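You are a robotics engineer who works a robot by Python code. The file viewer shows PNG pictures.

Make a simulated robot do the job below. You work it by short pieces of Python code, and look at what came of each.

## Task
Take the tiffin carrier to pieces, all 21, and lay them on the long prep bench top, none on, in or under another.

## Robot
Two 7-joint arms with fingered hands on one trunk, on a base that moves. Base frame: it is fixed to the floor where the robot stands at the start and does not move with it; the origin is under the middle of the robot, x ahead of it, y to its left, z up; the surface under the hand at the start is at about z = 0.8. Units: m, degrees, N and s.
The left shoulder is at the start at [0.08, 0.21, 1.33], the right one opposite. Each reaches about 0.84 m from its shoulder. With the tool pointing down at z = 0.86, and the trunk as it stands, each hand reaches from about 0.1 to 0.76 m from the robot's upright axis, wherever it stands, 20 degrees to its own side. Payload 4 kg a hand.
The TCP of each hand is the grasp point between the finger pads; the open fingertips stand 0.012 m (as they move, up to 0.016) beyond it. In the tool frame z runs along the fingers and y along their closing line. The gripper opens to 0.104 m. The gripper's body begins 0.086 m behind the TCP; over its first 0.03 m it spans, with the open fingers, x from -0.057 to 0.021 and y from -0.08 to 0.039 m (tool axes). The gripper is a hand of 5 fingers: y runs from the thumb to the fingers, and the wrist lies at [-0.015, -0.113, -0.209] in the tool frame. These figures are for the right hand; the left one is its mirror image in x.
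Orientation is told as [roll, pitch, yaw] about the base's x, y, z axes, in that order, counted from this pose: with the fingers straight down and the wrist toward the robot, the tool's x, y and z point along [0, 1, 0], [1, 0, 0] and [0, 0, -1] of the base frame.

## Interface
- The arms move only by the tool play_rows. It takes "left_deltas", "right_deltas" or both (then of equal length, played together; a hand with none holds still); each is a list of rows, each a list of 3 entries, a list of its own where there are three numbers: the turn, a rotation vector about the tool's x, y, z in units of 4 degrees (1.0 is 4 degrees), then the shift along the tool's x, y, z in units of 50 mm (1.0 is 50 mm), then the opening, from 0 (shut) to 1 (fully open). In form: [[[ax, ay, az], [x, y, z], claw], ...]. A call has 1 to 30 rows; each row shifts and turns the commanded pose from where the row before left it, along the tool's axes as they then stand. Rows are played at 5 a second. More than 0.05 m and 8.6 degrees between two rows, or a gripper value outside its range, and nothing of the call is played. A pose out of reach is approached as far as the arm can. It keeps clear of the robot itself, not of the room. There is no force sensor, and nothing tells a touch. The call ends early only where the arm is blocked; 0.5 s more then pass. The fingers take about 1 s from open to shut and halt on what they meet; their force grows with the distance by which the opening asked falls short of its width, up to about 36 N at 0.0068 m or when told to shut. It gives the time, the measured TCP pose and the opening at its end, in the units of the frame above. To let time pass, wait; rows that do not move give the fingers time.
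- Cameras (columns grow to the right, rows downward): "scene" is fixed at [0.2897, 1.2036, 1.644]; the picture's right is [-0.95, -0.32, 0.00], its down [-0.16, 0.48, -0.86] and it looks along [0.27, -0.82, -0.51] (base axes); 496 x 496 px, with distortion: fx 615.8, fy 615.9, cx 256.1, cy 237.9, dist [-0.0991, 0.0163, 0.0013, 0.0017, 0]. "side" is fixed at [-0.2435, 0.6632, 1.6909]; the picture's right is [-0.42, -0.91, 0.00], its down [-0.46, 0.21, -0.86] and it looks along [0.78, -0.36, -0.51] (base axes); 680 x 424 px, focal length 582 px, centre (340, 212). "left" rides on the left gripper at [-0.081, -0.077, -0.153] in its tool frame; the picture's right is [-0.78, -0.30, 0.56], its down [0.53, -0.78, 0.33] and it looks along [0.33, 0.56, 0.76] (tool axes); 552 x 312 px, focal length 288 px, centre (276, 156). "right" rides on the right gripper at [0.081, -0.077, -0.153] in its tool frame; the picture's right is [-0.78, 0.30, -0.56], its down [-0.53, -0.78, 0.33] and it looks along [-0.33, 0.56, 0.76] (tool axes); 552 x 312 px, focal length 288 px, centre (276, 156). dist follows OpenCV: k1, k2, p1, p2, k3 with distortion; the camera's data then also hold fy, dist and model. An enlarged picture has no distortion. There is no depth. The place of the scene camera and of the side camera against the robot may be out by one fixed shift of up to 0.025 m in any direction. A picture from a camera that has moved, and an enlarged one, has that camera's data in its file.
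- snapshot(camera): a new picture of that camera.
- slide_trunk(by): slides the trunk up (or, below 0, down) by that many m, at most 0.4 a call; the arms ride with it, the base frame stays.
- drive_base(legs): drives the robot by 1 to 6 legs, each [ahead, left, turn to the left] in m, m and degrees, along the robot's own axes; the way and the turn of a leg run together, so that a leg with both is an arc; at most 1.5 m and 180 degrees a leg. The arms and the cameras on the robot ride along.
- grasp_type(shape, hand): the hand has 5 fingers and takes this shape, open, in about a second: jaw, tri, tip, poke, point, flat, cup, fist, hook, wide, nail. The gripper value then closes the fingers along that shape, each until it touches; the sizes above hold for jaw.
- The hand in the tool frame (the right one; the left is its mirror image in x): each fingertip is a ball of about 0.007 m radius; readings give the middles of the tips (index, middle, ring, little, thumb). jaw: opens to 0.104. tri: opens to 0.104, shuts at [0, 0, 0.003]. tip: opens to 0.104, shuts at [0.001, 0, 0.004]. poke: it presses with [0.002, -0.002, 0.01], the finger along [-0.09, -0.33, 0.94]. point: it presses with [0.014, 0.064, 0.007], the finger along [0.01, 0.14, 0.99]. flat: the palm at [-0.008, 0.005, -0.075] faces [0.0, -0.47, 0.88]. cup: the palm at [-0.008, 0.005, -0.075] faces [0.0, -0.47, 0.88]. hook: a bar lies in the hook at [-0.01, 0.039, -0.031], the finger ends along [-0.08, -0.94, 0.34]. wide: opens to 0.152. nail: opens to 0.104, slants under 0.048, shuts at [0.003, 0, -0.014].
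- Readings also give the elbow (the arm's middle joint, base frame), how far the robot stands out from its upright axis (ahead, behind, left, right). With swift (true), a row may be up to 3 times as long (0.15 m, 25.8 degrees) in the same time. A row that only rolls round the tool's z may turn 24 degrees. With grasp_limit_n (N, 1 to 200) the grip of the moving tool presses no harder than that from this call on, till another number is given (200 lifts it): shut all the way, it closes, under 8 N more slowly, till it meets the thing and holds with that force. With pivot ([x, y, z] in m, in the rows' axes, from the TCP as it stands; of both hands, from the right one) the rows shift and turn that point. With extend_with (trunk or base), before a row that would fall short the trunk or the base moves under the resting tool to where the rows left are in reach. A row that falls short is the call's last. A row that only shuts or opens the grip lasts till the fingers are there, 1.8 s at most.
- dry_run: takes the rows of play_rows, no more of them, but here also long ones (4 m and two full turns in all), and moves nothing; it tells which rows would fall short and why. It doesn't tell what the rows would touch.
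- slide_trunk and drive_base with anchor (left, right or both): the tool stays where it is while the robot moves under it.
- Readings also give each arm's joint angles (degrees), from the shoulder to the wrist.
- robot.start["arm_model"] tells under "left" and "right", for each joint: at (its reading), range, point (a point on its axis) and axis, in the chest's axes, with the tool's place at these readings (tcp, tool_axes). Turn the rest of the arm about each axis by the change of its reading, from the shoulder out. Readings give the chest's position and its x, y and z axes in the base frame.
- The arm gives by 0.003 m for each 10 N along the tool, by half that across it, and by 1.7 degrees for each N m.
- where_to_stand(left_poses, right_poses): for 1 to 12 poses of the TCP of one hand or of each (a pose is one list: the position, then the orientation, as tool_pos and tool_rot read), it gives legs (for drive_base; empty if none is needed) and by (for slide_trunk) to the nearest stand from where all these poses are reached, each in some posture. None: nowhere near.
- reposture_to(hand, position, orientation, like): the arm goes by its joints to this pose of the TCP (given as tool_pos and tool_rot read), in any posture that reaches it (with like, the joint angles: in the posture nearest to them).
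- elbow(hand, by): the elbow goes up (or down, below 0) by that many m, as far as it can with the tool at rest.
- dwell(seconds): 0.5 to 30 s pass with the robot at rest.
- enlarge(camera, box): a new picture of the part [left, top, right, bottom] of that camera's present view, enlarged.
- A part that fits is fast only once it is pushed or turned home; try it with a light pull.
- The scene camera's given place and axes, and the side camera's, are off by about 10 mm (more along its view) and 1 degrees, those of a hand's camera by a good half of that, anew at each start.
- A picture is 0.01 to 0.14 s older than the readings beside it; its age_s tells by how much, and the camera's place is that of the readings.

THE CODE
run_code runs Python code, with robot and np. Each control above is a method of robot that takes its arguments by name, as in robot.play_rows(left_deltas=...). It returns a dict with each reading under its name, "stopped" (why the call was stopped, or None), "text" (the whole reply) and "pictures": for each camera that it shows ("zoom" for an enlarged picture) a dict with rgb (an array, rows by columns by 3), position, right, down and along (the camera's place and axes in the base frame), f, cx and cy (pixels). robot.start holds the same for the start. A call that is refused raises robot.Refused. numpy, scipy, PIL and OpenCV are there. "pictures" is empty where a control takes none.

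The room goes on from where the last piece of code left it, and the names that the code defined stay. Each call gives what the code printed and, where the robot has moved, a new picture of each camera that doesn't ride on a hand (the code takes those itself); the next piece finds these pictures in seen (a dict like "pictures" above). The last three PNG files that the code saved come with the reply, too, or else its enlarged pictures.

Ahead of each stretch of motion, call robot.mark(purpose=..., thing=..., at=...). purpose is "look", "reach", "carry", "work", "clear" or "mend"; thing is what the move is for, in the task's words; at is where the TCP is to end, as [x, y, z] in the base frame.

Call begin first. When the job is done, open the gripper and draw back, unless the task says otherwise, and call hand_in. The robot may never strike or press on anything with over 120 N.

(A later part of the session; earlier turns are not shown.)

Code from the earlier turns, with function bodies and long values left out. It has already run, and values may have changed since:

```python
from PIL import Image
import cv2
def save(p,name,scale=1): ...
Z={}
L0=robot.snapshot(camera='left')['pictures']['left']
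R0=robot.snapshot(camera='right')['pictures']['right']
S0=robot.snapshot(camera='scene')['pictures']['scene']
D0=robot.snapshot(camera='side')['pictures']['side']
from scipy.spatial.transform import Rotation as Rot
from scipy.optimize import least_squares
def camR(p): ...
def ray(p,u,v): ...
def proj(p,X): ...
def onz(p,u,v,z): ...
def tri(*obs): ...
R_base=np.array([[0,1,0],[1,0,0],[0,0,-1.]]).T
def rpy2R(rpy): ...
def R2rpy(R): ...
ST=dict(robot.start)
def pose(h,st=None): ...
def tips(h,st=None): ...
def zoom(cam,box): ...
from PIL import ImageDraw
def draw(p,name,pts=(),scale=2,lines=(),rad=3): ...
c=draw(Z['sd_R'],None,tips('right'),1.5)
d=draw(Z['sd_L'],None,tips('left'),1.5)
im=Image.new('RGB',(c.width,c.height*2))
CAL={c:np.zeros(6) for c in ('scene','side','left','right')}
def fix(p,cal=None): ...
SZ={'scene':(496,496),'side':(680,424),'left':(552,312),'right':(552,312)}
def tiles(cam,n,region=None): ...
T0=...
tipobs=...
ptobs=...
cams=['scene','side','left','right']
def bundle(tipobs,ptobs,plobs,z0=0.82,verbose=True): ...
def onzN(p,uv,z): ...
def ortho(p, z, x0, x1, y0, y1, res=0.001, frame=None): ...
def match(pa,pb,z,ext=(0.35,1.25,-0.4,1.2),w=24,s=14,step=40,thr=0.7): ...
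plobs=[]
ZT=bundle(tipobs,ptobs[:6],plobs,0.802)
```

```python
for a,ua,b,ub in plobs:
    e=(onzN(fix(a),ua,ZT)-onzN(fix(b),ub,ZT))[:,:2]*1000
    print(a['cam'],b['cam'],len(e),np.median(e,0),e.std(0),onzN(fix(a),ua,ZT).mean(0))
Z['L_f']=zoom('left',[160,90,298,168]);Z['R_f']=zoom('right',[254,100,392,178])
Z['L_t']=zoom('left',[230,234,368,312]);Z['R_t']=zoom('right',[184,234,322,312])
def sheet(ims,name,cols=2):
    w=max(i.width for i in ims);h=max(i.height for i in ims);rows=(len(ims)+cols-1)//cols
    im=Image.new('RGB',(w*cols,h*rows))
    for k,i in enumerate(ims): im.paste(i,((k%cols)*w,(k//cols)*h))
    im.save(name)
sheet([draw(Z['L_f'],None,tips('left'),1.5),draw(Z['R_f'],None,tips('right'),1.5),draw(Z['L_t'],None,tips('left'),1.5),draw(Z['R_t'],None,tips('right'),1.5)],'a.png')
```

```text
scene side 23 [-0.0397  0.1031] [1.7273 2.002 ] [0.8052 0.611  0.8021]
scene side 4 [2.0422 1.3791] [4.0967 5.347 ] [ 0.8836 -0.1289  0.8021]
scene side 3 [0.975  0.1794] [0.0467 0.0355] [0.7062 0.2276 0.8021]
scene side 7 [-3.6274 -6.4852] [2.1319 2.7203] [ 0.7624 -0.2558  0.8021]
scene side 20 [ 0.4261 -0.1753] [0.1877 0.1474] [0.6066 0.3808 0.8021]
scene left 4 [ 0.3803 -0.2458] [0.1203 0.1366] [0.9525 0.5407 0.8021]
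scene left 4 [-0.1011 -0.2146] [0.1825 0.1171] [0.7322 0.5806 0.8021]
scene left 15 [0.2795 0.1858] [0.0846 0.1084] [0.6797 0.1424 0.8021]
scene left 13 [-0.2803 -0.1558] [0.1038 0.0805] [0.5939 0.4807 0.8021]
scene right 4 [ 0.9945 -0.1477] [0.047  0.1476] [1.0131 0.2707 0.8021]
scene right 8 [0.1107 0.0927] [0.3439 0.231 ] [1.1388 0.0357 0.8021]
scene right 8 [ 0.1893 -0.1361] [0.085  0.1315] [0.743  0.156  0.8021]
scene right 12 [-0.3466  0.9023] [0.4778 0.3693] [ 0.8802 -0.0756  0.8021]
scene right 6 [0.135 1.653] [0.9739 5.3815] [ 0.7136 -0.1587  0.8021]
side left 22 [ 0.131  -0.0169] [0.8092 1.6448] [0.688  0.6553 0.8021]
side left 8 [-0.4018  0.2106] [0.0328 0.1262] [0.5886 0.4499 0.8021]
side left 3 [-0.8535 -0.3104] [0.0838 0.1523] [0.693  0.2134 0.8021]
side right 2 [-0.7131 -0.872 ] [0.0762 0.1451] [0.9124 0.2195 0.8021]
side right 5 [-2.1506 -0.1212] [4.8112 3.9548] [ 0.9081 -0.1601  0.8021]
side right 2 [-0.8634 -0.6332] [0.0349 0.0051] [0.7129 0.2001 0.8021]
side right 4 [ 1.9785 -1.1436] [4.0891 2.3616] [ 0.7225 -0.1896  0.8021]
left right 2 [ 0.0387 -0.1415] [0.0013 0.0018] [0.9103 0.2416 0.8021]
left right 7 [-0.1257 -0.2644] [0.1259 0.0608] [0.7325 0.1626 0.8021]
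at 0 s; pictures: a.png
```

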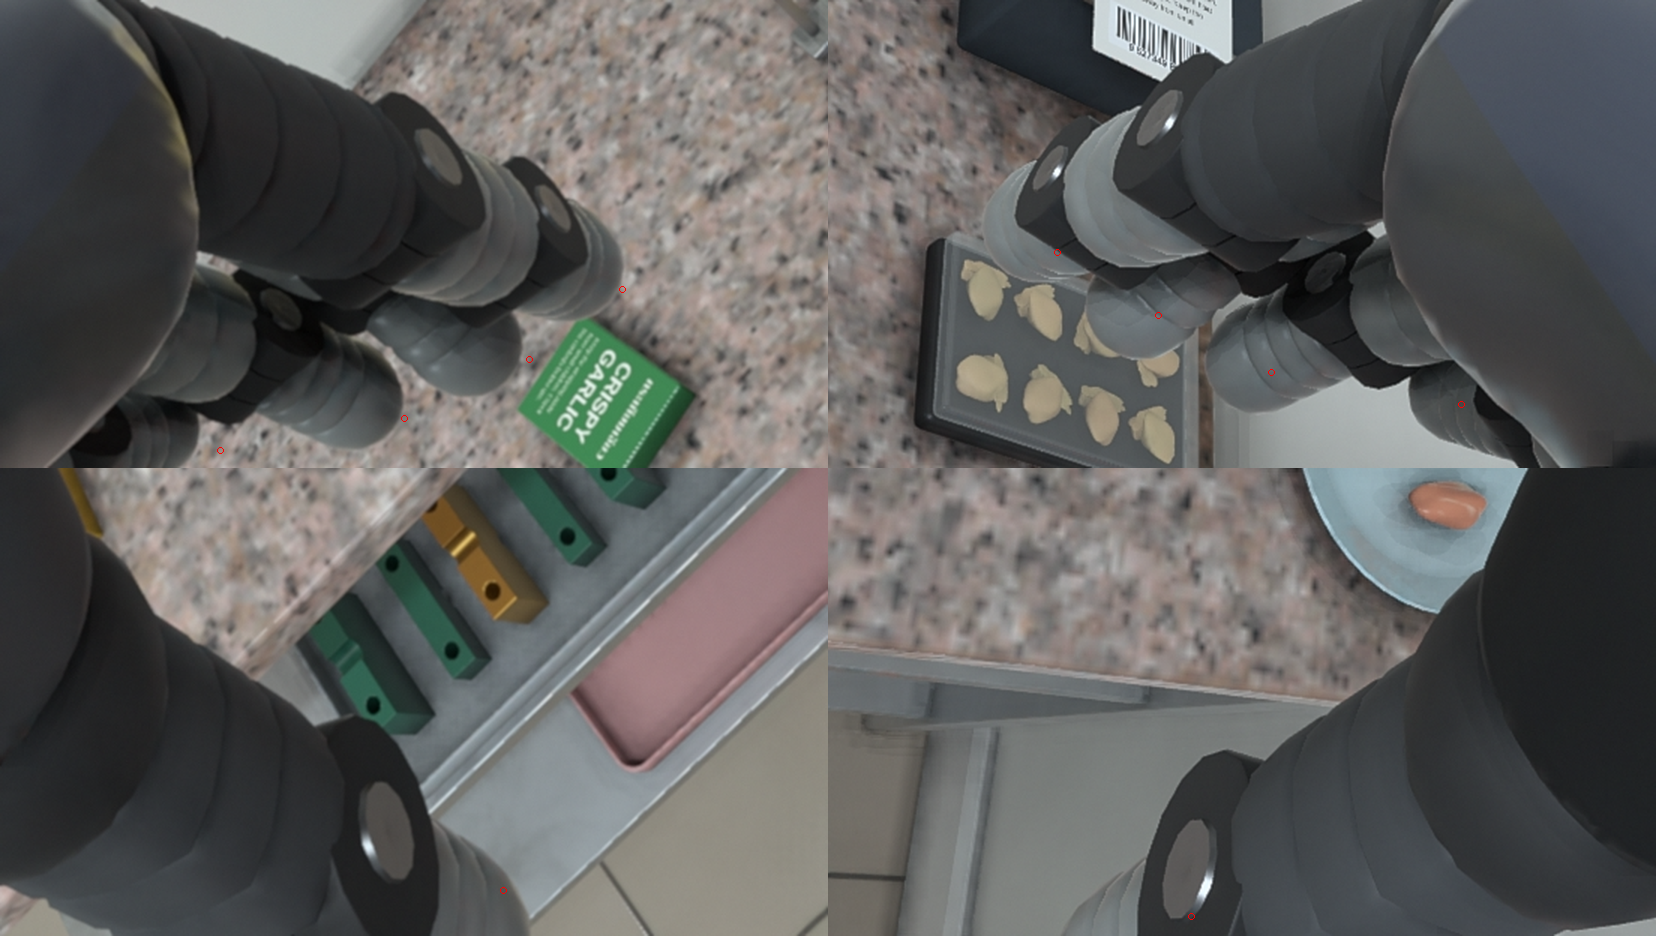

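```python
tipobs+= [(Z['L_f'],tips('left')[0],(569/1.5,266/1.5)),(Z['L_f'],tips('left')[1],(467/1.5,342/1.5)),(Z['L_f'],tips('left')[2],(349/1.5,397/1.5)),
(Z['R_f'],tips('right')[0],(209/1.5,225/1.5)),(Z['R_f'],tips('right')[1],(311/1.5,305/1.5)),(Z['R_f'],tips('right')[2],(431/1.5,359/1.5))]
def clean(plobs,thr=0.0012):
    out=[]
    for a,ua,b,ub in plobs:
        A=onzN(fix(a),ua,ZT);e=(A-onzN(fix(b),ub,ZT))[:,:2]
        if e.std(0).max()>0.003: continue
        k=np.linalg.norm(e-np.median(e,0),axis=1)<thr
        if k.sum()>=2 and np.linalg.norm(np.median(e,0))<0.003: out.append((a,ua[k],b,ub[k]))
    return out
pl2=clean(plobs)
ZT=bundle(tipobs,ptobs[:6],pl2,0.802)
for ob in ptobs: print(tri(*[(fix(p),u,v) for p,u,v in ob]))
print([round(float(np.median(np.linalg.norm(onzN(fix(a),ua,ZT)-onzN(fix(b),ub,ZT),axis=1)))*1000,1) for a,ua,b,ub in pl2])
for p,X,(u,v) in tipobs:
    o,d=ray(fix(p),u,v); print(p['cam'],((X-o)-d*((X-o)@d))*1000)
def omap(ps,z,ext,res=0.002,frame=None,grid=0.1):
    x0,x1,y0,y1=ext; acc=None
    for p in ps:
        im,m,P=ortho(fix(p),z,*ext,res=res,frame=frame)
        if acc is None: acc=np.zeros_like(im)
        acc[m]=im[m]
    I=Image.fromarray(acc); d=ImageDraw.Draw(I)
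    if grid:
        for x in np.arange(np.ceil(x0/grid)*grid,x1,grid):
            d.line([(0,(x1-x)/res),(I.width,(x1-x)/res)],fill=(0,255,255)); d.text((2,(x1-x)/res),'%.2f'%x,fill=(255,255,0))
        for y in np.arange(np.ceil(y0/grid)*grid,y1,grid):
            d.line([((y1-y)/res,0),((y1-y)/res,I.height)],fill=(0,255,255)); d.text(((y1-y)/res+2,2),'%.2f'%y,fill=(255,255,0))
    return I
ext=(0.1,1.3,-0.5,1.5)
sheet([omap([p],ZT,ext,0.0025) for p in (S0,D0,L0,R0)],'a.png')
```

```text
scene [ 0.4752 -0.1145  0.5159] [0.0026 0.0154 0.0004]
side [ 0.0985 -0.0964  0.0552] [0.0031 0.0136 0.0157]
left [-0.1219 -0.1837  0.3044] [0.0053 0.0025 0.01  ]
right [-0.4819 -0.2296 -0.082 ] [0.0026 0.0035 0.0115]
shift [-0.0009  0.0003 -0.0145] zt 0.8011586592835929 rms 0.28403756103923405
(array([0.7899, 0.4497, 1.0576]), [0.0, 0.0])
(array([0.8378, 0.2892, 1.0575]), [0.0001, 0.0001])
(array([0.7734, 0.4536, 1.0407]), [0.0002, 0.0002])
(array([0.8015, 0.4621, 1.0401]), [0.0001, 0.0001])
(array([0.8267, 0.2765, 1.0406]), [0.0001, 0.0001])
(array([0.7911, 0.4484, 0.8044]), [0.0005, 0.0005])
(array([0.6831, 0.6079, 0.8142]), [0.0004, 0.0014, 0.0011])
(array([ 0.7914, -0.2291,  0.8117]), [0.0018, 0.0008, 0.0011])
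[0.2, 0.2, 0.1, 0.1, 0.2, 0.1, 0.1, 0.1, 0.2, 0.2, 0.2, 0.2, 0.1, 0.1, 0.1, 0.1, 0.2, 0.1]
scene [ 0.8774  0.3771 -0.4928]
scene [-0.0807  0.0078 -0.093 ]
scene [ 0.0212 -0.1071  0.2153]
scene [0.3209 0.0389 0.0001]
scene [-0.2148 -0.0292  0.0067]
side [0.4472 0.4987 0.0737]
side [ 0.2792 -0.0747  0.6437]
side [-0.6169 -0.53   -0.4739]
side [-0.1452 -0.485   0.0865]
side [-0.2194 -0.5256 -0.0135]
side [0.3078 0.7711 0.0298]
side [-0.0839  0.0962 -0.1721]
left [-0.0619 -0.0571 -0.0847]
left [-0.0336 -0.7072 -0.4645]
left [-0.2621  0.8037  0.3539]
right [-0.7517 -0.2583 -0.5417]
right [0.4897 0.1696 0.3308]
right [-0.1604 -0.1854 -0.0135]
at 0 s; pictures: a.png
```

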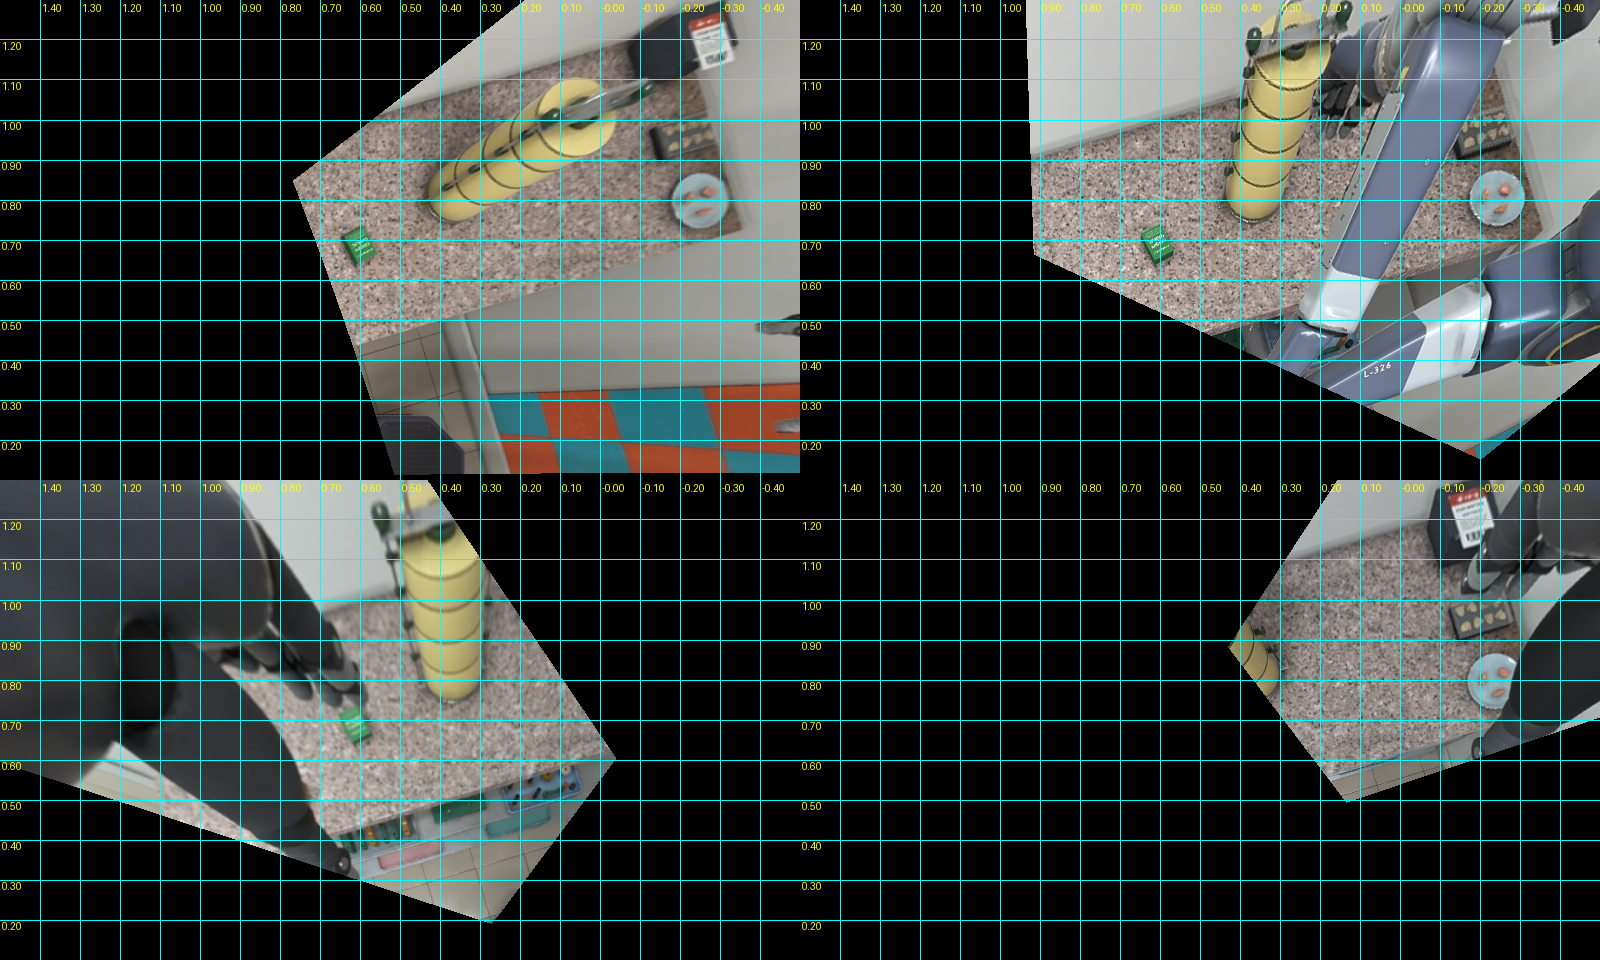

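```python
Z['L_a']=zoom('left',[110,210,290,312]); Z['sd_a']=zoom('side',[0,212,340,424])
save(Z['L_a'],'a.png',2); save(Z['sd_a'],'b.png',2)
for u,v in [(560,396),(561,700),(561,990),(200,395),(180,430),(0,770)]: print('scene',onz(fix(S0),u/2,v/2,ZT))
for u,v in [(0,338),(215,248),(532,243),(350,368),(262,424)]: print('side',onz(fix(D0),u,v,ZT))
for u,v in [(0,484),(530,545),(290,0),(550,140),(636,380)]: print('R',onz(fix(R0),u/2,v/2,ZT))
for u,v in [(1075,0),(540,535),(440,210),(500,130),(295,550),(310,620),(480,470)]: print('L',onz(fix(L0),u/2,v/2,ZT))
```

```text
scene [ 0.7255 -0.3488  0.8012]
scene [0.5326 0.2935 0.8012]
scene [0.4348 0.6208 0.8012]
scene [ 1.2296 -0.1759  0.8012]
scene [ 1.1999 -0.0723  0.8012]
scene [1.0056 0.569  0.8012]
side [0.9095 0.9267 0.8012]
side [1.0533 0.4241 0.8012]
side [ 0.7236 -0.3534  0.8012]
side [0.52   0.2844 0.8012]
side [0.4632 0.4881 0.8012]
R [0.5624 0.1881 0.8012]
R [ 0.6845 -0.217   0.8012]
R [1.0974 0.2945 0.8012]
R [ 1.1958 -0.0486  0.8012]
R [ 0.9328 -0.2946  0.8012]
L [ 0.6217 -0.031   0.8012]
L [0.4146 0.6798 0.8012]
L [0.9654 0.694  0.8012]
L [1.0256 0.5413 0.8012]
L [0.564  1.1049 0.8012]
L [0.457  1.0797 0.8012]
L [0.5213 0.7388 0.8012]
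at 0 s; pictures: a.png, b.png
```

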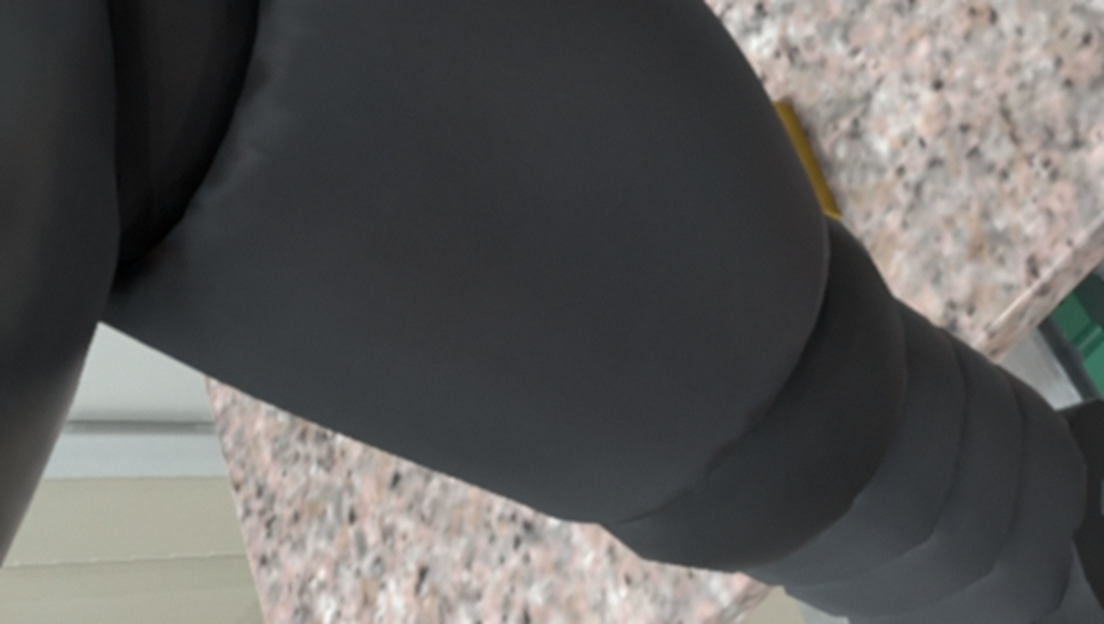

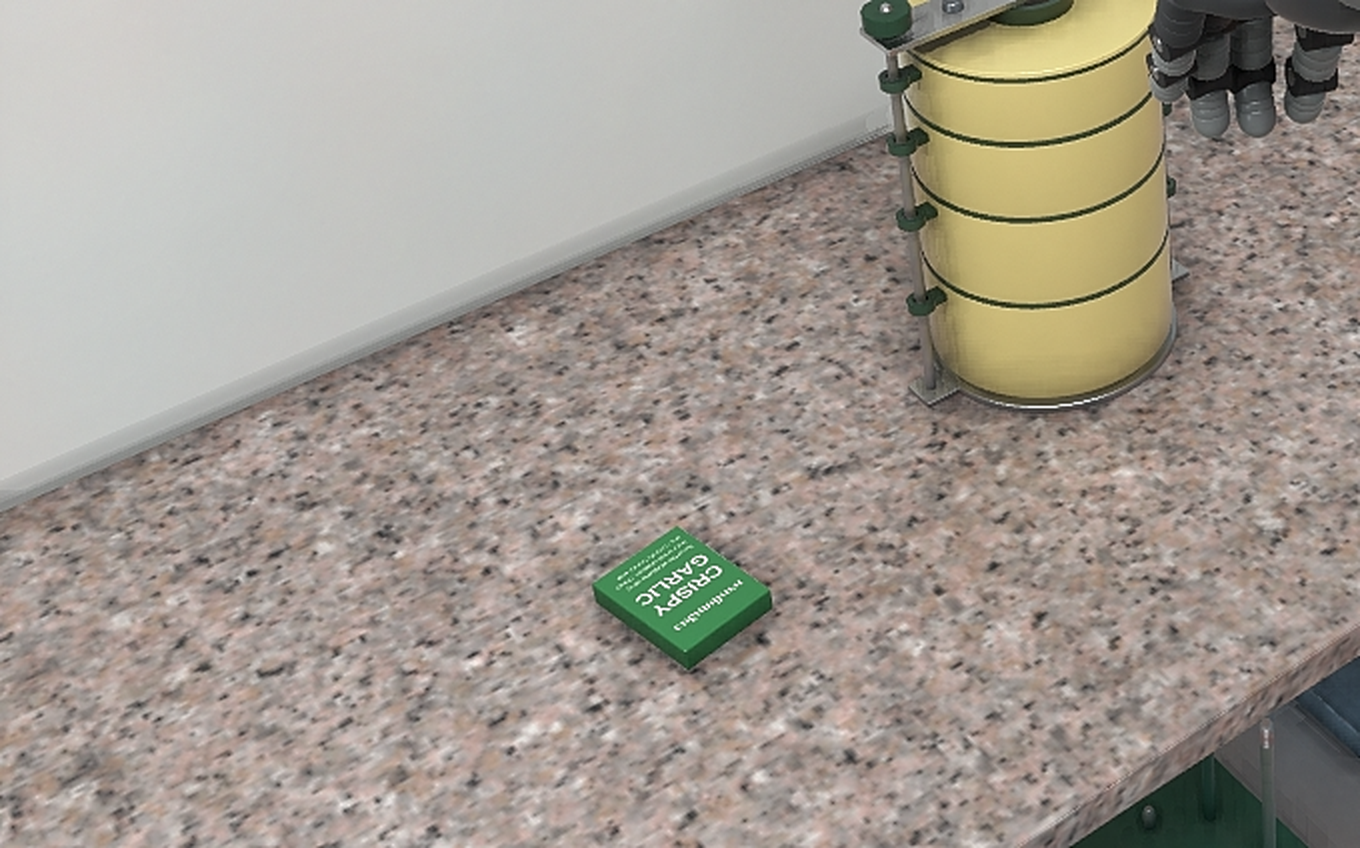

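```python
HB=np.radians(16.65); CB=np.array([0.8138,0.3695,0.0]); RB=Rot.from_euler('z',HB).as_matrix()
def B2W(P): return np.asarray(P,float)@RB.T+CB
def W2B(P): return (np.asarray(P,float)-CB)@RB
def circ(c,r,n=72,frameB=True):
    t=np.linspace(0,2*np.pi,n+1); P=np.array(c)+np.c_[r*np.cos(t),r*np.sin(t),0*t]
    return B2W(P) if frameB else P
def fitcirc(obs,x0,fixc=None):
    # obs: list of (pic, [(u,v)...]); horizontal circle in B frame
    def res(x):
        r=[]
        c=x[:3].copy()
        if fixc is not None: c[:2]=fixc
        for p,uvs in obs:
            q=fix(p); C=proj(q,circ(c,x[3],720))
            for uv in uvs: 
                P=W2B(onz(q,uv[0],uv[1],c[2])); r.append(np.hypot(*(P[:2]-c[:2]))-x[3])
        return np.array(r)*1000
    s=least_squares(res,np.array(x0,float),x_scale=0.01); return s.x,np.round(s.fun,2)
h2=lambda L,s=2:[(u/s,v/s) for u,v in L]
print('rim',fitcirc([(Z['sc_top'],h2([(100,705),(180,752),(520,790),(700,738),(860,640)])),(Z['sd_top'],h2([(400,632),(500,664),(640,675),(800,657),(950,596),(1020,530)]))],[0,0,1.02,0.068]))
print('ring top',fitcirc([(Z['sc_top'],h2([(321,480),(345,433),(649,452),(620,502),(560,531),(625,410)])),(Z['sd_top'],h2([(560,351),(660,324),(808,400),(760,440),(660,466)]))],[0,0,1.035,0.025]))
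print('nutL top',fitcirc([(Z['sc_top'],h2([(266,650),(300,612),(370,604),(436,630),(438,665),(340,695)])),(Z['sd_top'],h2([(181,470),(215,434),(290,427),(331,458),(300,494),(230,500)]))],[0,0.084,1.055,0.013]))
for nm,(u,v) in dict(r1=(640,675)).items(): pass
# rim heights from scene picture (front points of the seams)
q=fix(Z['sd_all'])
def zat(q,u,v,r,c=(0,0)):
    o,d=ray(q,u,v); o=W2B(o); d=d@RB; o2=o[:2]-np.array(c); a=d[:2]@d[:2];b=2*o2@d[:2];cc=o2@o2-r*r
    t=(-b-np.sqrt(b*b-4*a*cc))/(2*a); return o+t*d
for u,v in [(315,169),(325,214),(335,266),(340,325),(345,386)]: print(zat(q,u,v,0.0685))
print('handle',W2B(tri((fix(Z['sc_top']),420/2,590/2),(fix(Z['sd_top']),452/2,455/2))[0]),W2B(tri((fix(Z['sc_top']),541/2,296/2),(fix(Z['sd_top']),864/2,292/2))[0]))
for ob in ptobs: print(W2B(tri(*[(fix(p),u,v) for p,u,v in ob])[0]))
# handle top: centre line in plane x=0
def onx(q,u,v,x=0):
    o,d=ray(q,u,v); o=W2B(o); d=d@RB; return o+d*(x-o[0])/d[0]
q=fix(Z['sd_top'])
for u,v in [(650,152),(650,194),(650,173),(443,350),(421,350),(466,350),(858,220),(280,662),(280,690),(255,465),(255,525)]: print((u,v),onx(q,u/2,v/2))
Z['sc_base']=zoom('scene',[376,376,496,496]); save(Z['sc_base'],'a.png',1)
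Z['L_sh']=zoom('left',[270,30,552,300]); save(Z['L_sh'],'b.png',2)
```

```text
rim (array([ 0.0028, -0.0025,  1.0173,  0.0678]), array([ 0.15, -0.38,  0.65, -0.83,  0.17,  0.27,  0.04, -0.45,  0.34,  0.26, -0.22]))
ring top (array([ 0.0001, -0.0001,  1.0372,  0.0258]), array([ 0.01, -0.06, -0.01,  0.36, -0.19, -0.19,  0.26, -0.27,  0.59, -0.48, -0.02]))
nutL top (array([-0.    ,  0.0834,  1.0557,  0.0131]), array([-0.12,  1.26, -0.48, -0.55,  0.82, -0.83,  0.06,  0.2 , -0.53, -0.5 ,  0.89, -0.22]))
[-0.0489  0.048   1.0217]
[-0.052   0.0446  0.9808]
[-0.0546  0.0414  0.9316]
[-0.0545  0.0414  0.8733]
[-0.0544  0.0416  0.8101]
handle [0.0001 0.045  1.0419] [ 0.0001 -0.0449  1.0419]
[0.0001 0.0837 1.0576]
[-0.     -0.0838  1.0575]
[-0.0146  0.0921  1.0407]
[0.0148 0.0922 1.0401]
[-0.0143 -0.0928  1.0406]
[0.0008 0.0821 0.8044]
[-0.0569  0.2659  0.8142]
[-0.193  -0.5671  0.8117]
(650, 152) [ 0.     -0.0011  1.0868]
(650, 194) [ 0.     -0.0004  1.0785]
(650, 173) [ 0.     -0.0008  1.0827]
(443, 350) [0.     0.0447 1.0635]
(421, 350) [-0.      0.0491  1.0652]
(466, 350) [0.     0.0401 1.0617]
(858, 220) [ 0.     -0.0445  1.0571]
(280, 662) [0.     0.0837 1.0146]
(280, 690) [0.     0.0844 1.009 ]
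(255, 465) [-0.      0.084   1.0554]
(255, 525) [0.     0.0854 1.0437]
at 0 s; pictures: a.png, b.png
```

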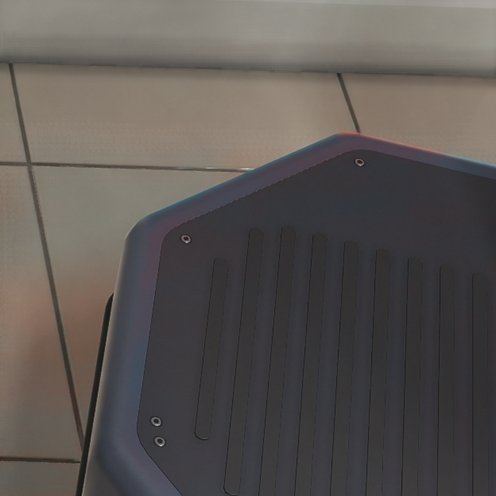

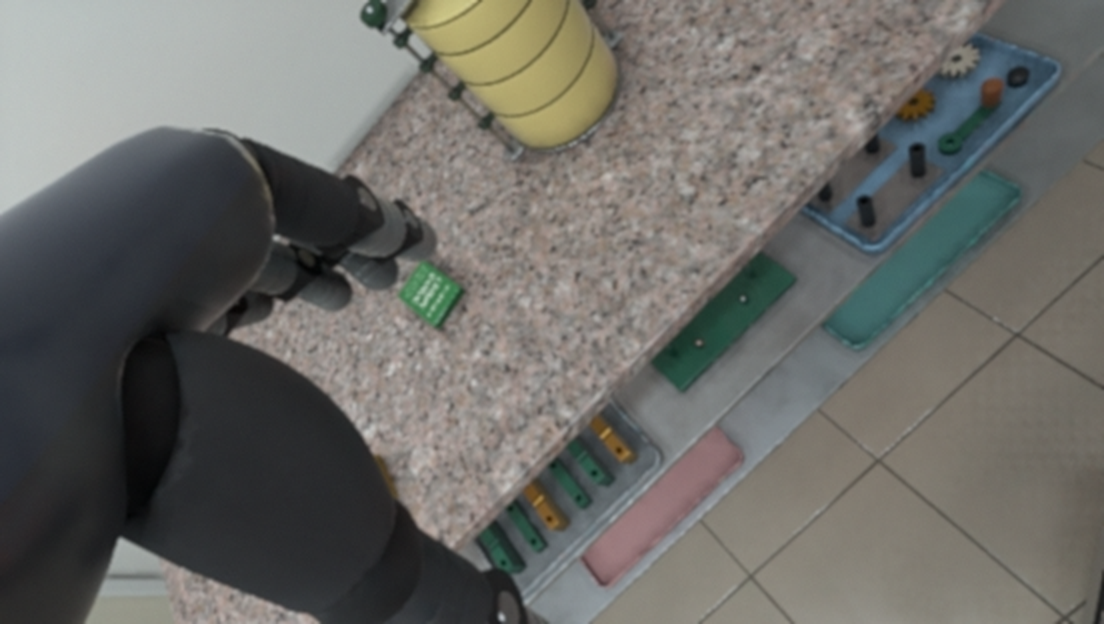

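```python
AM=robot.start['arm_model']
class Arm:
    def __init__(s,h):
        m=AM[h]; s.at=np.radians(m['at']); s.rng=np.radians(m['range']); s.pt=np.array(m['point']); s.ax=np.array(m['axis']); s.ax/=np.linalg.norm(s.ax,axis=1)[:,None]
        s.tcp=np.array(m['tcp']); M=np.array(m['tool_axes']).T; U,_,V=np.linalg.svd(M); s.R=U@V
    def fk(s,q,full=False):
        R=np.eye(3);t=np.zeros(3);pts=[];axs=[]
        for i in range(7):
            a=s.ax[i];th=q[i]-s.at[i]; K=np.array([[0,-a[2],a[1]],[a[2],0,-a[0]],[-a[1],a[0],0]])
            Ri=np.eye(3)+np.sin(th)*K+(1-np.cos(th))*K@K
            pts.append(R@s.pt[i]+t);axs.append(R@a)
            t=t+R@(s.pt[i]-Ri@s.pt[i]); R=R@Ri
        p=R@s.tcp+t
        return (p,R@s.R,np.array(pts),np.array(axs)) if full else (p,R@s.R)
    def ik(s,p,R,q0,it=60,margin=np.radians(2)):
        q=np.array(q0,float);lo=s.rng[:,0]+margin;hi=s.rng[:,1]-margin;mid=(lo+hi)/2
        for k in range(it):
            pc,Rc,pts,axs=s.fk(q,True); e=np.r_[p-pc,0.2*Rot.from_matrix(R@Rc.T).as_rotvec()]
            if np.linalg.norm(e)<2e-4 and k>3: break
            J=np.r_[np.cross(axs,pc-pts).T,0.2*axs.T]
            x=(q-mid)/((hi-lo)/2); g=-0.05*x**7
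            free=np.ones(7,bool)
            for _ in range(3):
                Jf=J*free; Ji=Jf.T@np.linalg.inv(Jf@Jf.T+1e-4*np.eye(6))
                dq=Ji@e+(np.eye(7)-Ji@Jf)@(g*free)
                bad=((q<=lo+1e-6)&(dq<0))|((q>=hi-1e-6)&(dq>0))
                if not bad.any(): break
                free&=~bad
            dq*=min(1,0.3/max(1e-9,np.abs(dq).max())); q=np.clip(q+dq,lo,hi)
        pc,Rc=s.fk(q); return q,np.linalg.norm(np.r_[p-pc,0.2*Rot.from_matrix(R@Rc.T).as_rotvec()])
ARM={h:Arm(h) for h in('left','right')}
def Rdown(yaw,pitch=0,roll=0): return rpy2R([roll,pitch,yaw])
def yawrange(h,pc,q0=None):
    A=ARM[h]
    q0=q0 if q0 is not None else (np.radians([-6,72,-38,68,18,-99,40]) if h=='right' else np.radians([-6,72,38,68,-18,-99,-40]))
    best=None
    for y0 in (0,20,-20):
        q,e=A.ik(pc,Rdown(y0),q0,200)
        if e<1e-3: break
    else: return None
    out=[]
    for sg in(-1,1):
        qq=q.copy();y=y0
        while abs(y)<200:
            q2,e=A.ik(pc,Rdown(y+sg*5),qq)
            if e>1e-3: break
            qq=q2;y+=sg*5
        out.append((y,np.round(np.degrees(qq))))
    return out,np.round(np.degrees(q))
for h in ('left','right'):
    print(ARM[h].fk(ARM[h].at,True)[2][[1,3,5]])
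for sx in (0.60,0.65):
  for dz in (-0.1,0,0.13):
    for h,y in(('right',-0.084),('left',0.084)):
        print(sx,dz,h,yawrange(h,np.array([sx,y,1.054-1.33-dz])))
q=fix(Z['sc_base'])
for z in (0.15,0.2,0.25,0.3): print(z,[onz(q,u,v,z)[:2] for u,v in [(125,235),(340,135),(100,470),(85,450)]])
```

```text
[[ 0.0769  0.2081  0.0006]
 [ 0.0411  0.4749 -0.1334]
 [ 0.2009  0.4121  0.1135]]
[[ 0.0769 -0.2119  0.    ]
 [ 0.3576 -0.1943 -0.1064]
 [ 0.4952 -0.0027  0.08  ]]
0.6 -0.1 right ([(-105, array([ -19.,   98., -135.,   14.,  108., -113.,  129.])), (120, array([  -0.,   90.,  -47.,    9.,   83., -109., -105.]))], array([  9.,  61., -39.,  82.,  19., -98.,  33.]))
0.6 -0.1 left ([(-120, array([  -3.,   88.,   -5.,   10.,   40., -112., -107.])), (105, array([ -31.,   90.,   70.,   16., -105., -113.,  112.]))], array([-36.,  58.,  34.,  82., -32., -93.,  -7.]))
0.6 0 right ([(-105, array([ -24.,   78.,    2.,   11.,  -32., -111.,  123.])), (120, array([  -2.,   82.,  -48.,    5.,   81., -101., -113.]))], array([ 12.,  48., -44.,  81.,  13., -85.,  33.]))
0.6 0 left ([(-120, array([  -4.,   81.,   23.,    6.,   11., -103., -115.])), (105, array([ -29.,   79.,   51.,   13.,  -81., -108.,  120.]))], array([-40.,  46.,  39.,  81., -28., -80.,  -4.]))
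0.6 0.13 right ([(-90, array([-23.,  67., -27.,   8.,  -6., -93., 121.])), (100, array([   3.,   66.,  -47.,   13.,   81.,  -80., -102.]))], array([ 13.,  37., -48.,  70.,   6., -65.,  36.]))
0.6 0.13 left ([(-100, array([  -5.,   64.,   27.,   13.,   11.,  -86., -107.])), (90, array([-29.,  67.,  46.,  10., -78., -90., 116.]))], array([-42.,  36.,  45.,  70., -24., -60.,  -0.]))
0.65 -0.1 right ([(-85, array([ -23.,   91.,  -34.,    4.,   -2., -106.,  103.])), (95, array([ -0.,  91., -34.,   4.,  72., -95., -89.]))], array([  6.,  66., -37.,  68.,  20., -90.,  29.]))
0.65 -0.1 left ([(-95, array([ -2.,  91.,  35.,   4.,   2., -97., -91.])), (85, array([ -25.,   91.,   37.,    6.,  -74., -104.,  100.]))], array([-31.,  64.,  33.,  69., -32., -86.,  -5.]))
0.65 0 right ([(-80, array([-20.,  78., -32.,  12.,  -4., -99., 104.])), (90, array([  2.,  78., -36.,  13.,  72., -86., -87.]))], array([  8.,  55., -41.,  67.,  16., -78.,  31.]))
0.65 0 left ([(-90, array([ -4.,  78.,  32.,  13.,   5., -91., -93.])), (80, array([-28.,  78.,  38.,  14., -73., -95.,  98.]))], array([-33.,  53.,  38.,  67., -29., -74.,  -4.]))
0.65 0.13 right ([(-65, array([-20.,  65., -35.,  12.,  -5., -80., 100.])), (75, array([  3.,  65., -39.,  13.,  74., -66., -82.]))], array([  7.,  46., -45.,  55.,  11., -59.,  34.]))
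0.65 0.13 left ([(-75, array([ -5.,  65.,  34.,  13.,   7., -71., -89.])), (65, array([-28.,  65.,  38.,  14., -73., -75.,  94.]))], array([-33.,  45.,  42.,  56., -28., -55.,  -1.]))
0.15 [array([ 0.2453, -0.1751]), array([ 0.0909, -0.3374]), array([0.2377, 0.0435]), array([0.2498, 0.0305])]
0.2 [array([ 0.2467, -0.1284]), array([ 0.0975, -0.2852]), array([0.2393, 0.0829]), array([0.251 , 0.0703])]
0.25 [array([ 0.248 , -0.0816]), array([ 0.104 , -0.2329]), array([0.2408, 0.1223]), array([0.2521, 0.1101])]
0.3 [array([ 0.2493, -0.0348]), array([ 0.1106, -0.1807]), array([0.2424, 0.1617]), array([0.2533, 0.15  ])]
at 0 s; pictures: none, as the robot has not moved
```

```python
CMD={h:pose(h) for h in('left','right')}; OPEN={'left':1.0,'right':1.0}
def upd(r,sync=()):
    for k,v in r.items():
        if k not in('pictures',): ST[k]=v
    for h in sync: CMD[h]=pose(h)
    if r.get('stopped'): print('STOPPED:',r['stopped'])
    return r
def RBd(yaw,pitch=0,roll=0): return RB@rpy2R([roll,pitch,yaw])
def show(hs=('left','right')):
    for h in hs:
        p,R=pose(h); c,Rc=CMD[h]
        print(h,'B',W2B(p),'rpy',np.round(R2rpy(RB.T@R),1),'w',ST[h+'_grip_width'],'err mm',np.round((p-c)@RB*1000,1),'deg',np.round(np.degrees(Rot.from_matrix(R@Rc.T).as_rotvec())@RB,1),'q',ST[h+'_joint angles'])
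def robotB():
    x,y,t=ST['robot x, y, heading']; return np.r_[W2B([x,y,0])[:2],t-np.degrees(HB)]
def mark(purpose,thing,atB): robot.mark(purpose=purpose,thing=thing,at=[round(float(v),4) for v in B2W(atB)])
def leg_to(xB,yB,hd=0):
    x,y,t=ST['robot x, y, heading']; d=B2W([xB,yB,0])[:2]-[x,y]; t0=np.radians(t); dt=HB+np.radians(hd)-t0
    d=np.array([[np.cos(t0),np.sin(t0)],[-np.sin(t0),np.cos(t0)]])@d
    return d,dt
d,dt=leg_to(-0.60,0); print(d,np.degrees(dt))
# a leg with way and turn is an arc: body-frame twist
V=np.array([[np.sin(dt),-(1-np.cos(dt))],[1-np.cos(dt),np.sin(dt)]])/dt
v=np.linalg.solve(V,d); print(v, 'if not an arc I would land at',W2B([v[0],v[1],0]))
mark('reach','right nut of the tiffin carrier',[0.014,0.016,1.198])
r=upd(robot.drive_base(legs=[[float(v[0]),float(v[1]),float(np.degrees(dt))]]),('left','right'))
print(r['text']); print(robotB()); show()
```

```text
[0.2418 0.1949] 16.549999999999997
[0.2683 0.1586] if not an arc I would land at [-0.5831 -0.0458  0.    ]
time_s: 2.8
left_tool_pos: [0.4309, 0.6719, 1.2317]
left_tool_rot: [-0.2, 0.2, 16.7]
left_grip_width: 0.1035
left_shape: jaw
left_fingertips: [[-0.006, 0.058, 0.0028], [0.0109, 0.0591, 0.0045], [0.029, 0.0597, -0.0002], [0.0438, 0.0568, -0.0192], [-0.0004, -0.0584, 0.0019]]
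left_joint angles: [-84.9, -66.5, 141.7, 120.3, 82.7, -109.1, 8.8]
left_elbow: [0.142, 0.6637, 1.1956]
right_tool_pos: [0.8223, 0.3868, 1.1974]
right_tool_rot: [-0.2, 0.1, 16.8]
right_grip_width: 0.1036
right_shape: jaw
right_fingertips: [[0.0058, 0.0574, 0.003], [-0.011, 0.0587, 0.003], [-0.028, 0.0592, -0.0005], [-0.0436, 0.0569, -0.0196], [0.0002, -0.0589, 0.0015]]
right_joint angles: [-6.1, 72.2, -38.0, 68.2, 18.0, -99.0, 39.5]
right_elbow: [0.6414, 0.1164, 1.2258]
trunk travel left (down, up): [-0.705, 0.135]
robot x, y, heading: [0.2337, 0.1958, 16.9]
stands out: [0.691, 0.27, 0.543, 0.279]
chest position: [0.2415, 0.1984, 1.3306]
chest axes: [[0.9579, 0.287, -0.0028], [-0.2871, 0.9579, -0.0017], [0.0022, 0.0025, 1.0]]
[-0.6055 -0.0002  0.25  ]
left B [-0.2802  0.3994  1.2317] rpy [-0.2  0.2  0. ] w 0.1035 err mm [0. 0. 0.] deg [0. 0. 0.] q [-84.9, -66.5, 141.7, 120.3, 82.7, -109.1, 8.8]
right B [0.0131 0.0141 1.1974] rpy [-0.2  0.1  0.2] w 0.1036 err mm [0. 0. 0.] deg [0. 0. 0.] q [-6.1, 72.2, -38.0, 68.2, 18.0, -99.0, 39.5]
at 3 s; pictures: scene, side
```

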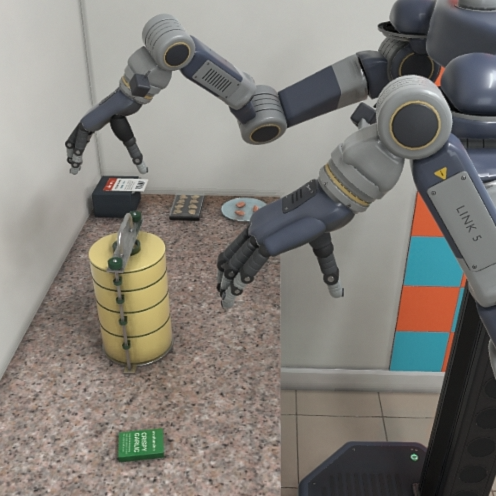

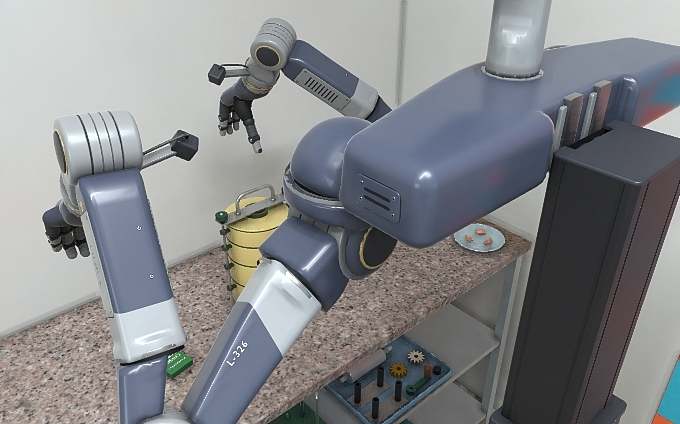

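```python
def snap(cam):
    p=robot.snapshot(camera=cam)['pictures'][cam]; p['cam']=cam; return p
mark('reach','right nut of the tiffin carrier',[0.013,0.014,1.197])
r=upd(robot.grasp_type(shape='tri',hand='right'))
print(ST['right_fingertips'],ST['right_grip_width'])
L1=snap('left');R1=snap('right')
sheet([draw(fix(L1),None,[B2W([0,0.0837,1.0576]),B2W([0,-0.0837,1.0576])],1.5),draw(fix(R1),None,[B2W([0,0.0837,1.0576]),B2W([0,-0.0837,1.0576])],1.5)],'a.png')
u,v=proj(fix(S0),tips('right')[0]); z1=zoom('scene',[u-25,v-90,u+95,v+30]); 
u,v=proj(fix(D0),tips('right')[0]); z2=zoom('side',[u-55,v-65,u+85,v+25])
draw(fix(z1),'b.png',tips('right'),2);draw(fix(z2),'c.png',tips('right'),2)
```

```text
[[0.0079, 0.0578, 0.0029], [-0.0096, 0.0591, 0.004], [-0.0262, -0.0067, -0.0526], [-0.0359, -0.0087, -0.0556], [0.0002, -0.0589, 0.0015]] 0.1022
at 4 s; pictures: scene, side, a.png, b.png, c.png
```

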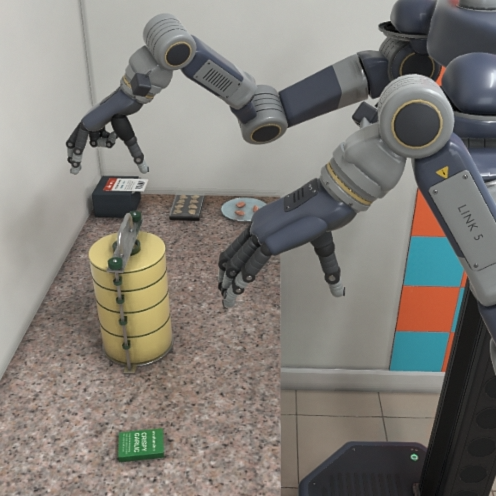

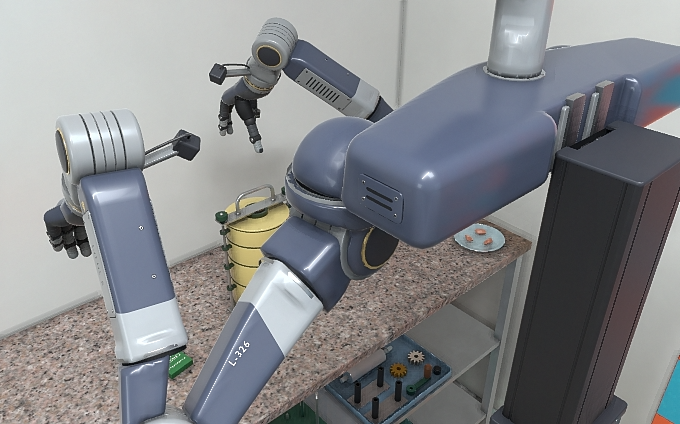

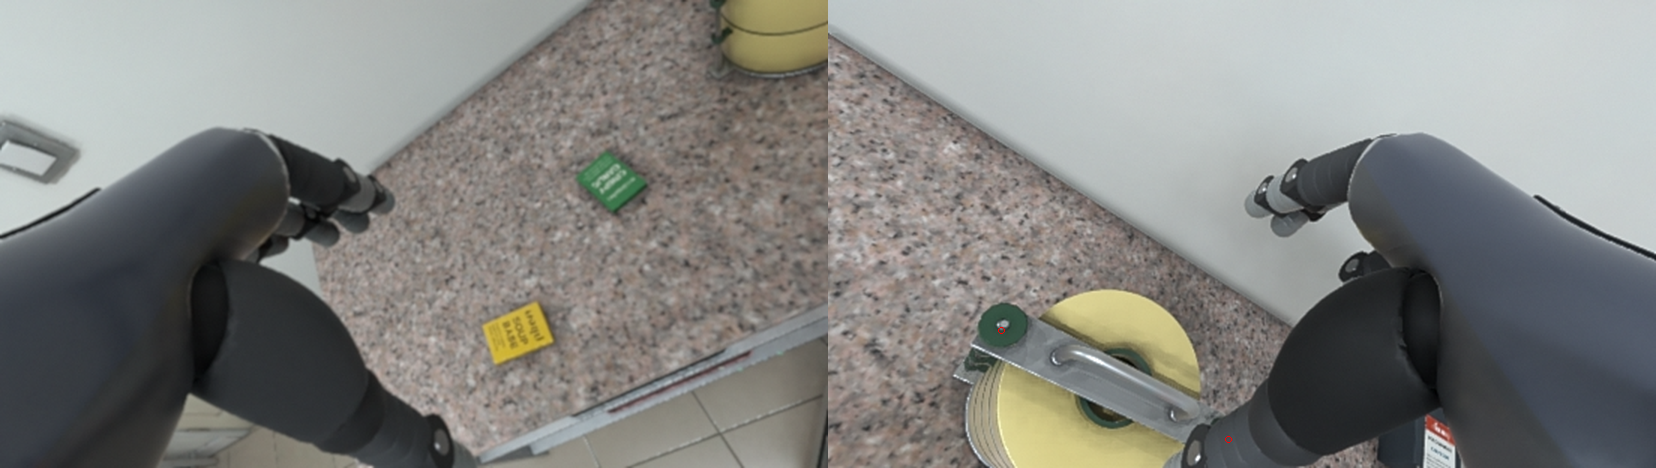

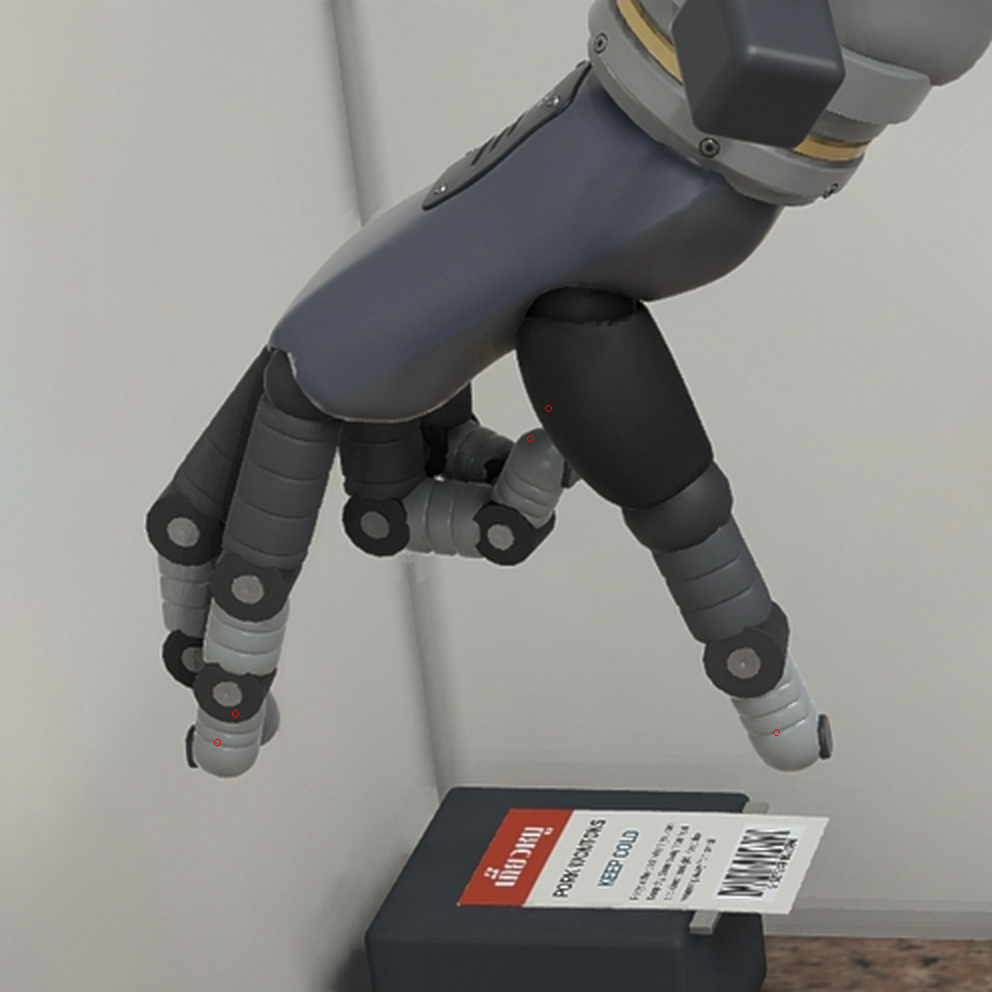

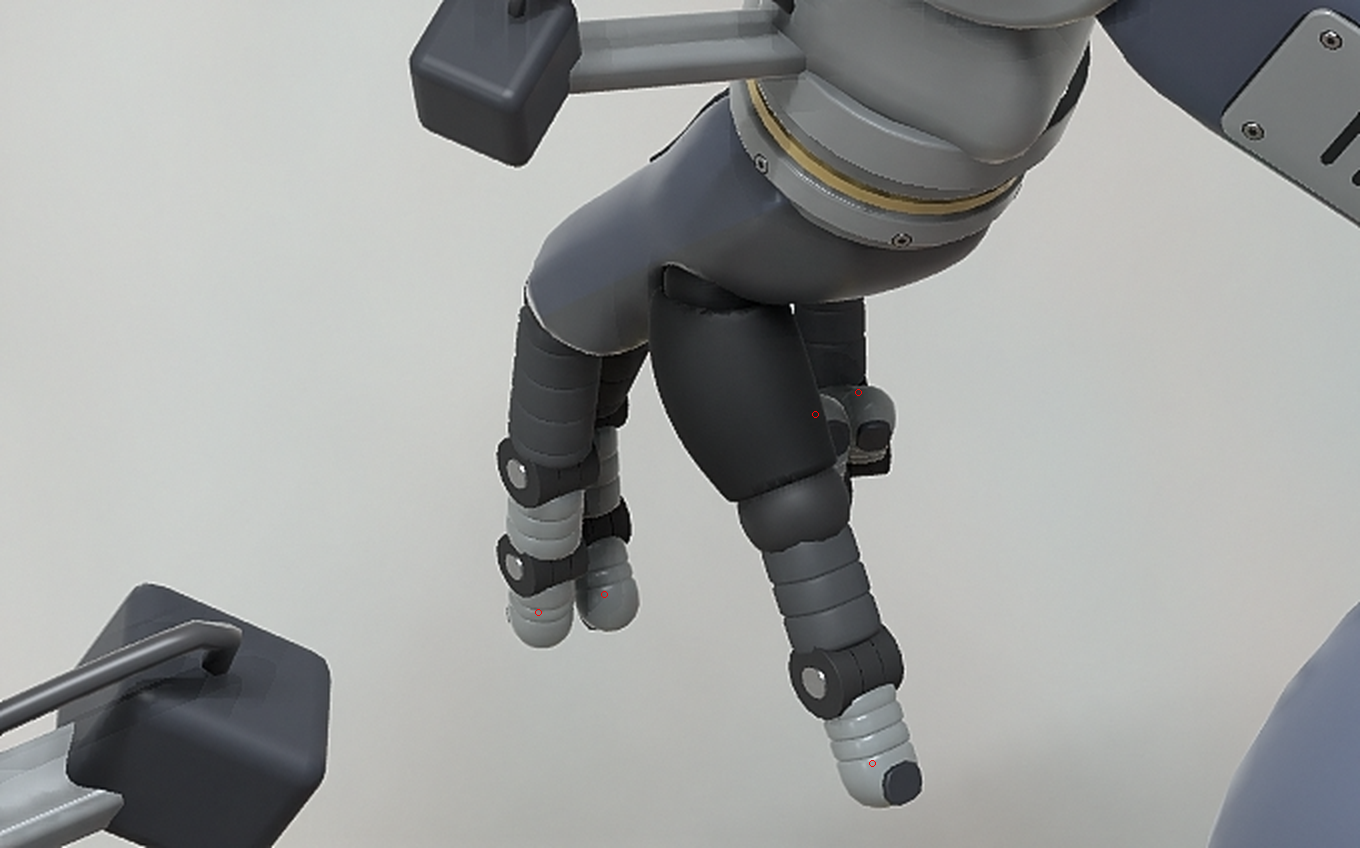

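```python
T1={'left':tiles('left',3,[(1,0),(2,0),(1,1),(2,1),(1,2)]),'right':tiles('right',3,[(0,0),(0,1),(1,1)])}
def overl(pa,pb):
    _,ma,_=ortho(fix(pa),0.8,0.35,1.25,-0.4,1.2,0.02);_,mb,_=ortho(fix(pb),0.8,0.35,1.25,-0.4,1.2,0.02); return (ma&mb).sum()>=15
new=[]
for c in T1:
    for pa in T1[c]:
        for cb in ('scene','side'):
            for pb in T0[cb]:
                if overl(pa,pb):
                    m=match(pa,pb,ZT,s=8)
                    if m: new.append(m)
for a,ua,b,ub in new:
    e=(onzN(fix(a),ua,ZT)-onzN(fix(b),ub,ZT))[:,:2]@RB[:2,:2]*1000
    print(a['cam'],b['cam'],len(e),np.median(e,0),e.std(0),W2B(onzN(fix(a),ua,ZT).mean(0)))
z3=zoom('right',[70,185,208,263])
draw(fix(z3),'a.png',[B2W([0,0.0837,1.0576]),B2W([-0.0146,0.0921,1.0407]),B2W([0.0148,0.0922,1.0403]),B2W([0,0.045,1.0419])],2)
```

```text
left side 13 [ 0.3948 -2.4255] [0.0953 0.0994] [0.1901 0.3527 0.8012]
left side 14 [ 0.5672 -2.3058] [0.0721 0.1249] [0.0432 0.4388 0.8012]
left scene 20 [ 0.4939 -2.1862] [0.0353 0.0824] [0.0784 0.1566 0.8012]
left side 12 [ 0.5898 -2.2197] [0.0332 0.0437] [0.0673 0.1871 0.8012]
left side 2 [ 0.2017 -1.6607] [0.4643 0.5202] [-0.0808  0.0643  0.8012]
left scene 11 [ 0.6305 -1.8009] [0.0311 0.0561] [-0.1829  0.2239  0.8012]
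left side 7 [ 0.6924 -1.9837] [2.3533 1.186 ] [-0.1193  0.2846  0.8012]
left side 2 [ 0.7243 -1.9702] [0.01   0.0507] [-0.1977  0.1619  0.8012]
right side 2 [5.0105 1.2476] [0.323  0.0816] [0.2274 0.327  0.8012]
right scene 14 [3.9248 0.8171] [0.1223 0.2193] [0.1354 0.1488 0.8012]
right side 2 [4.3683 0.4932] [0.3496 0.0121] [0.2162 0.0799 0.8012]
right side 7 [4.0344 0.8808] [0.1208 0.0939] [0.1096 0.1923 0.8012]
right scene 3 [ 4.264  -0.1867] [0.1142 0.09  ] [ 0.2348 -0.1135  0.8012]
at 4 s; pictures: a.png
```

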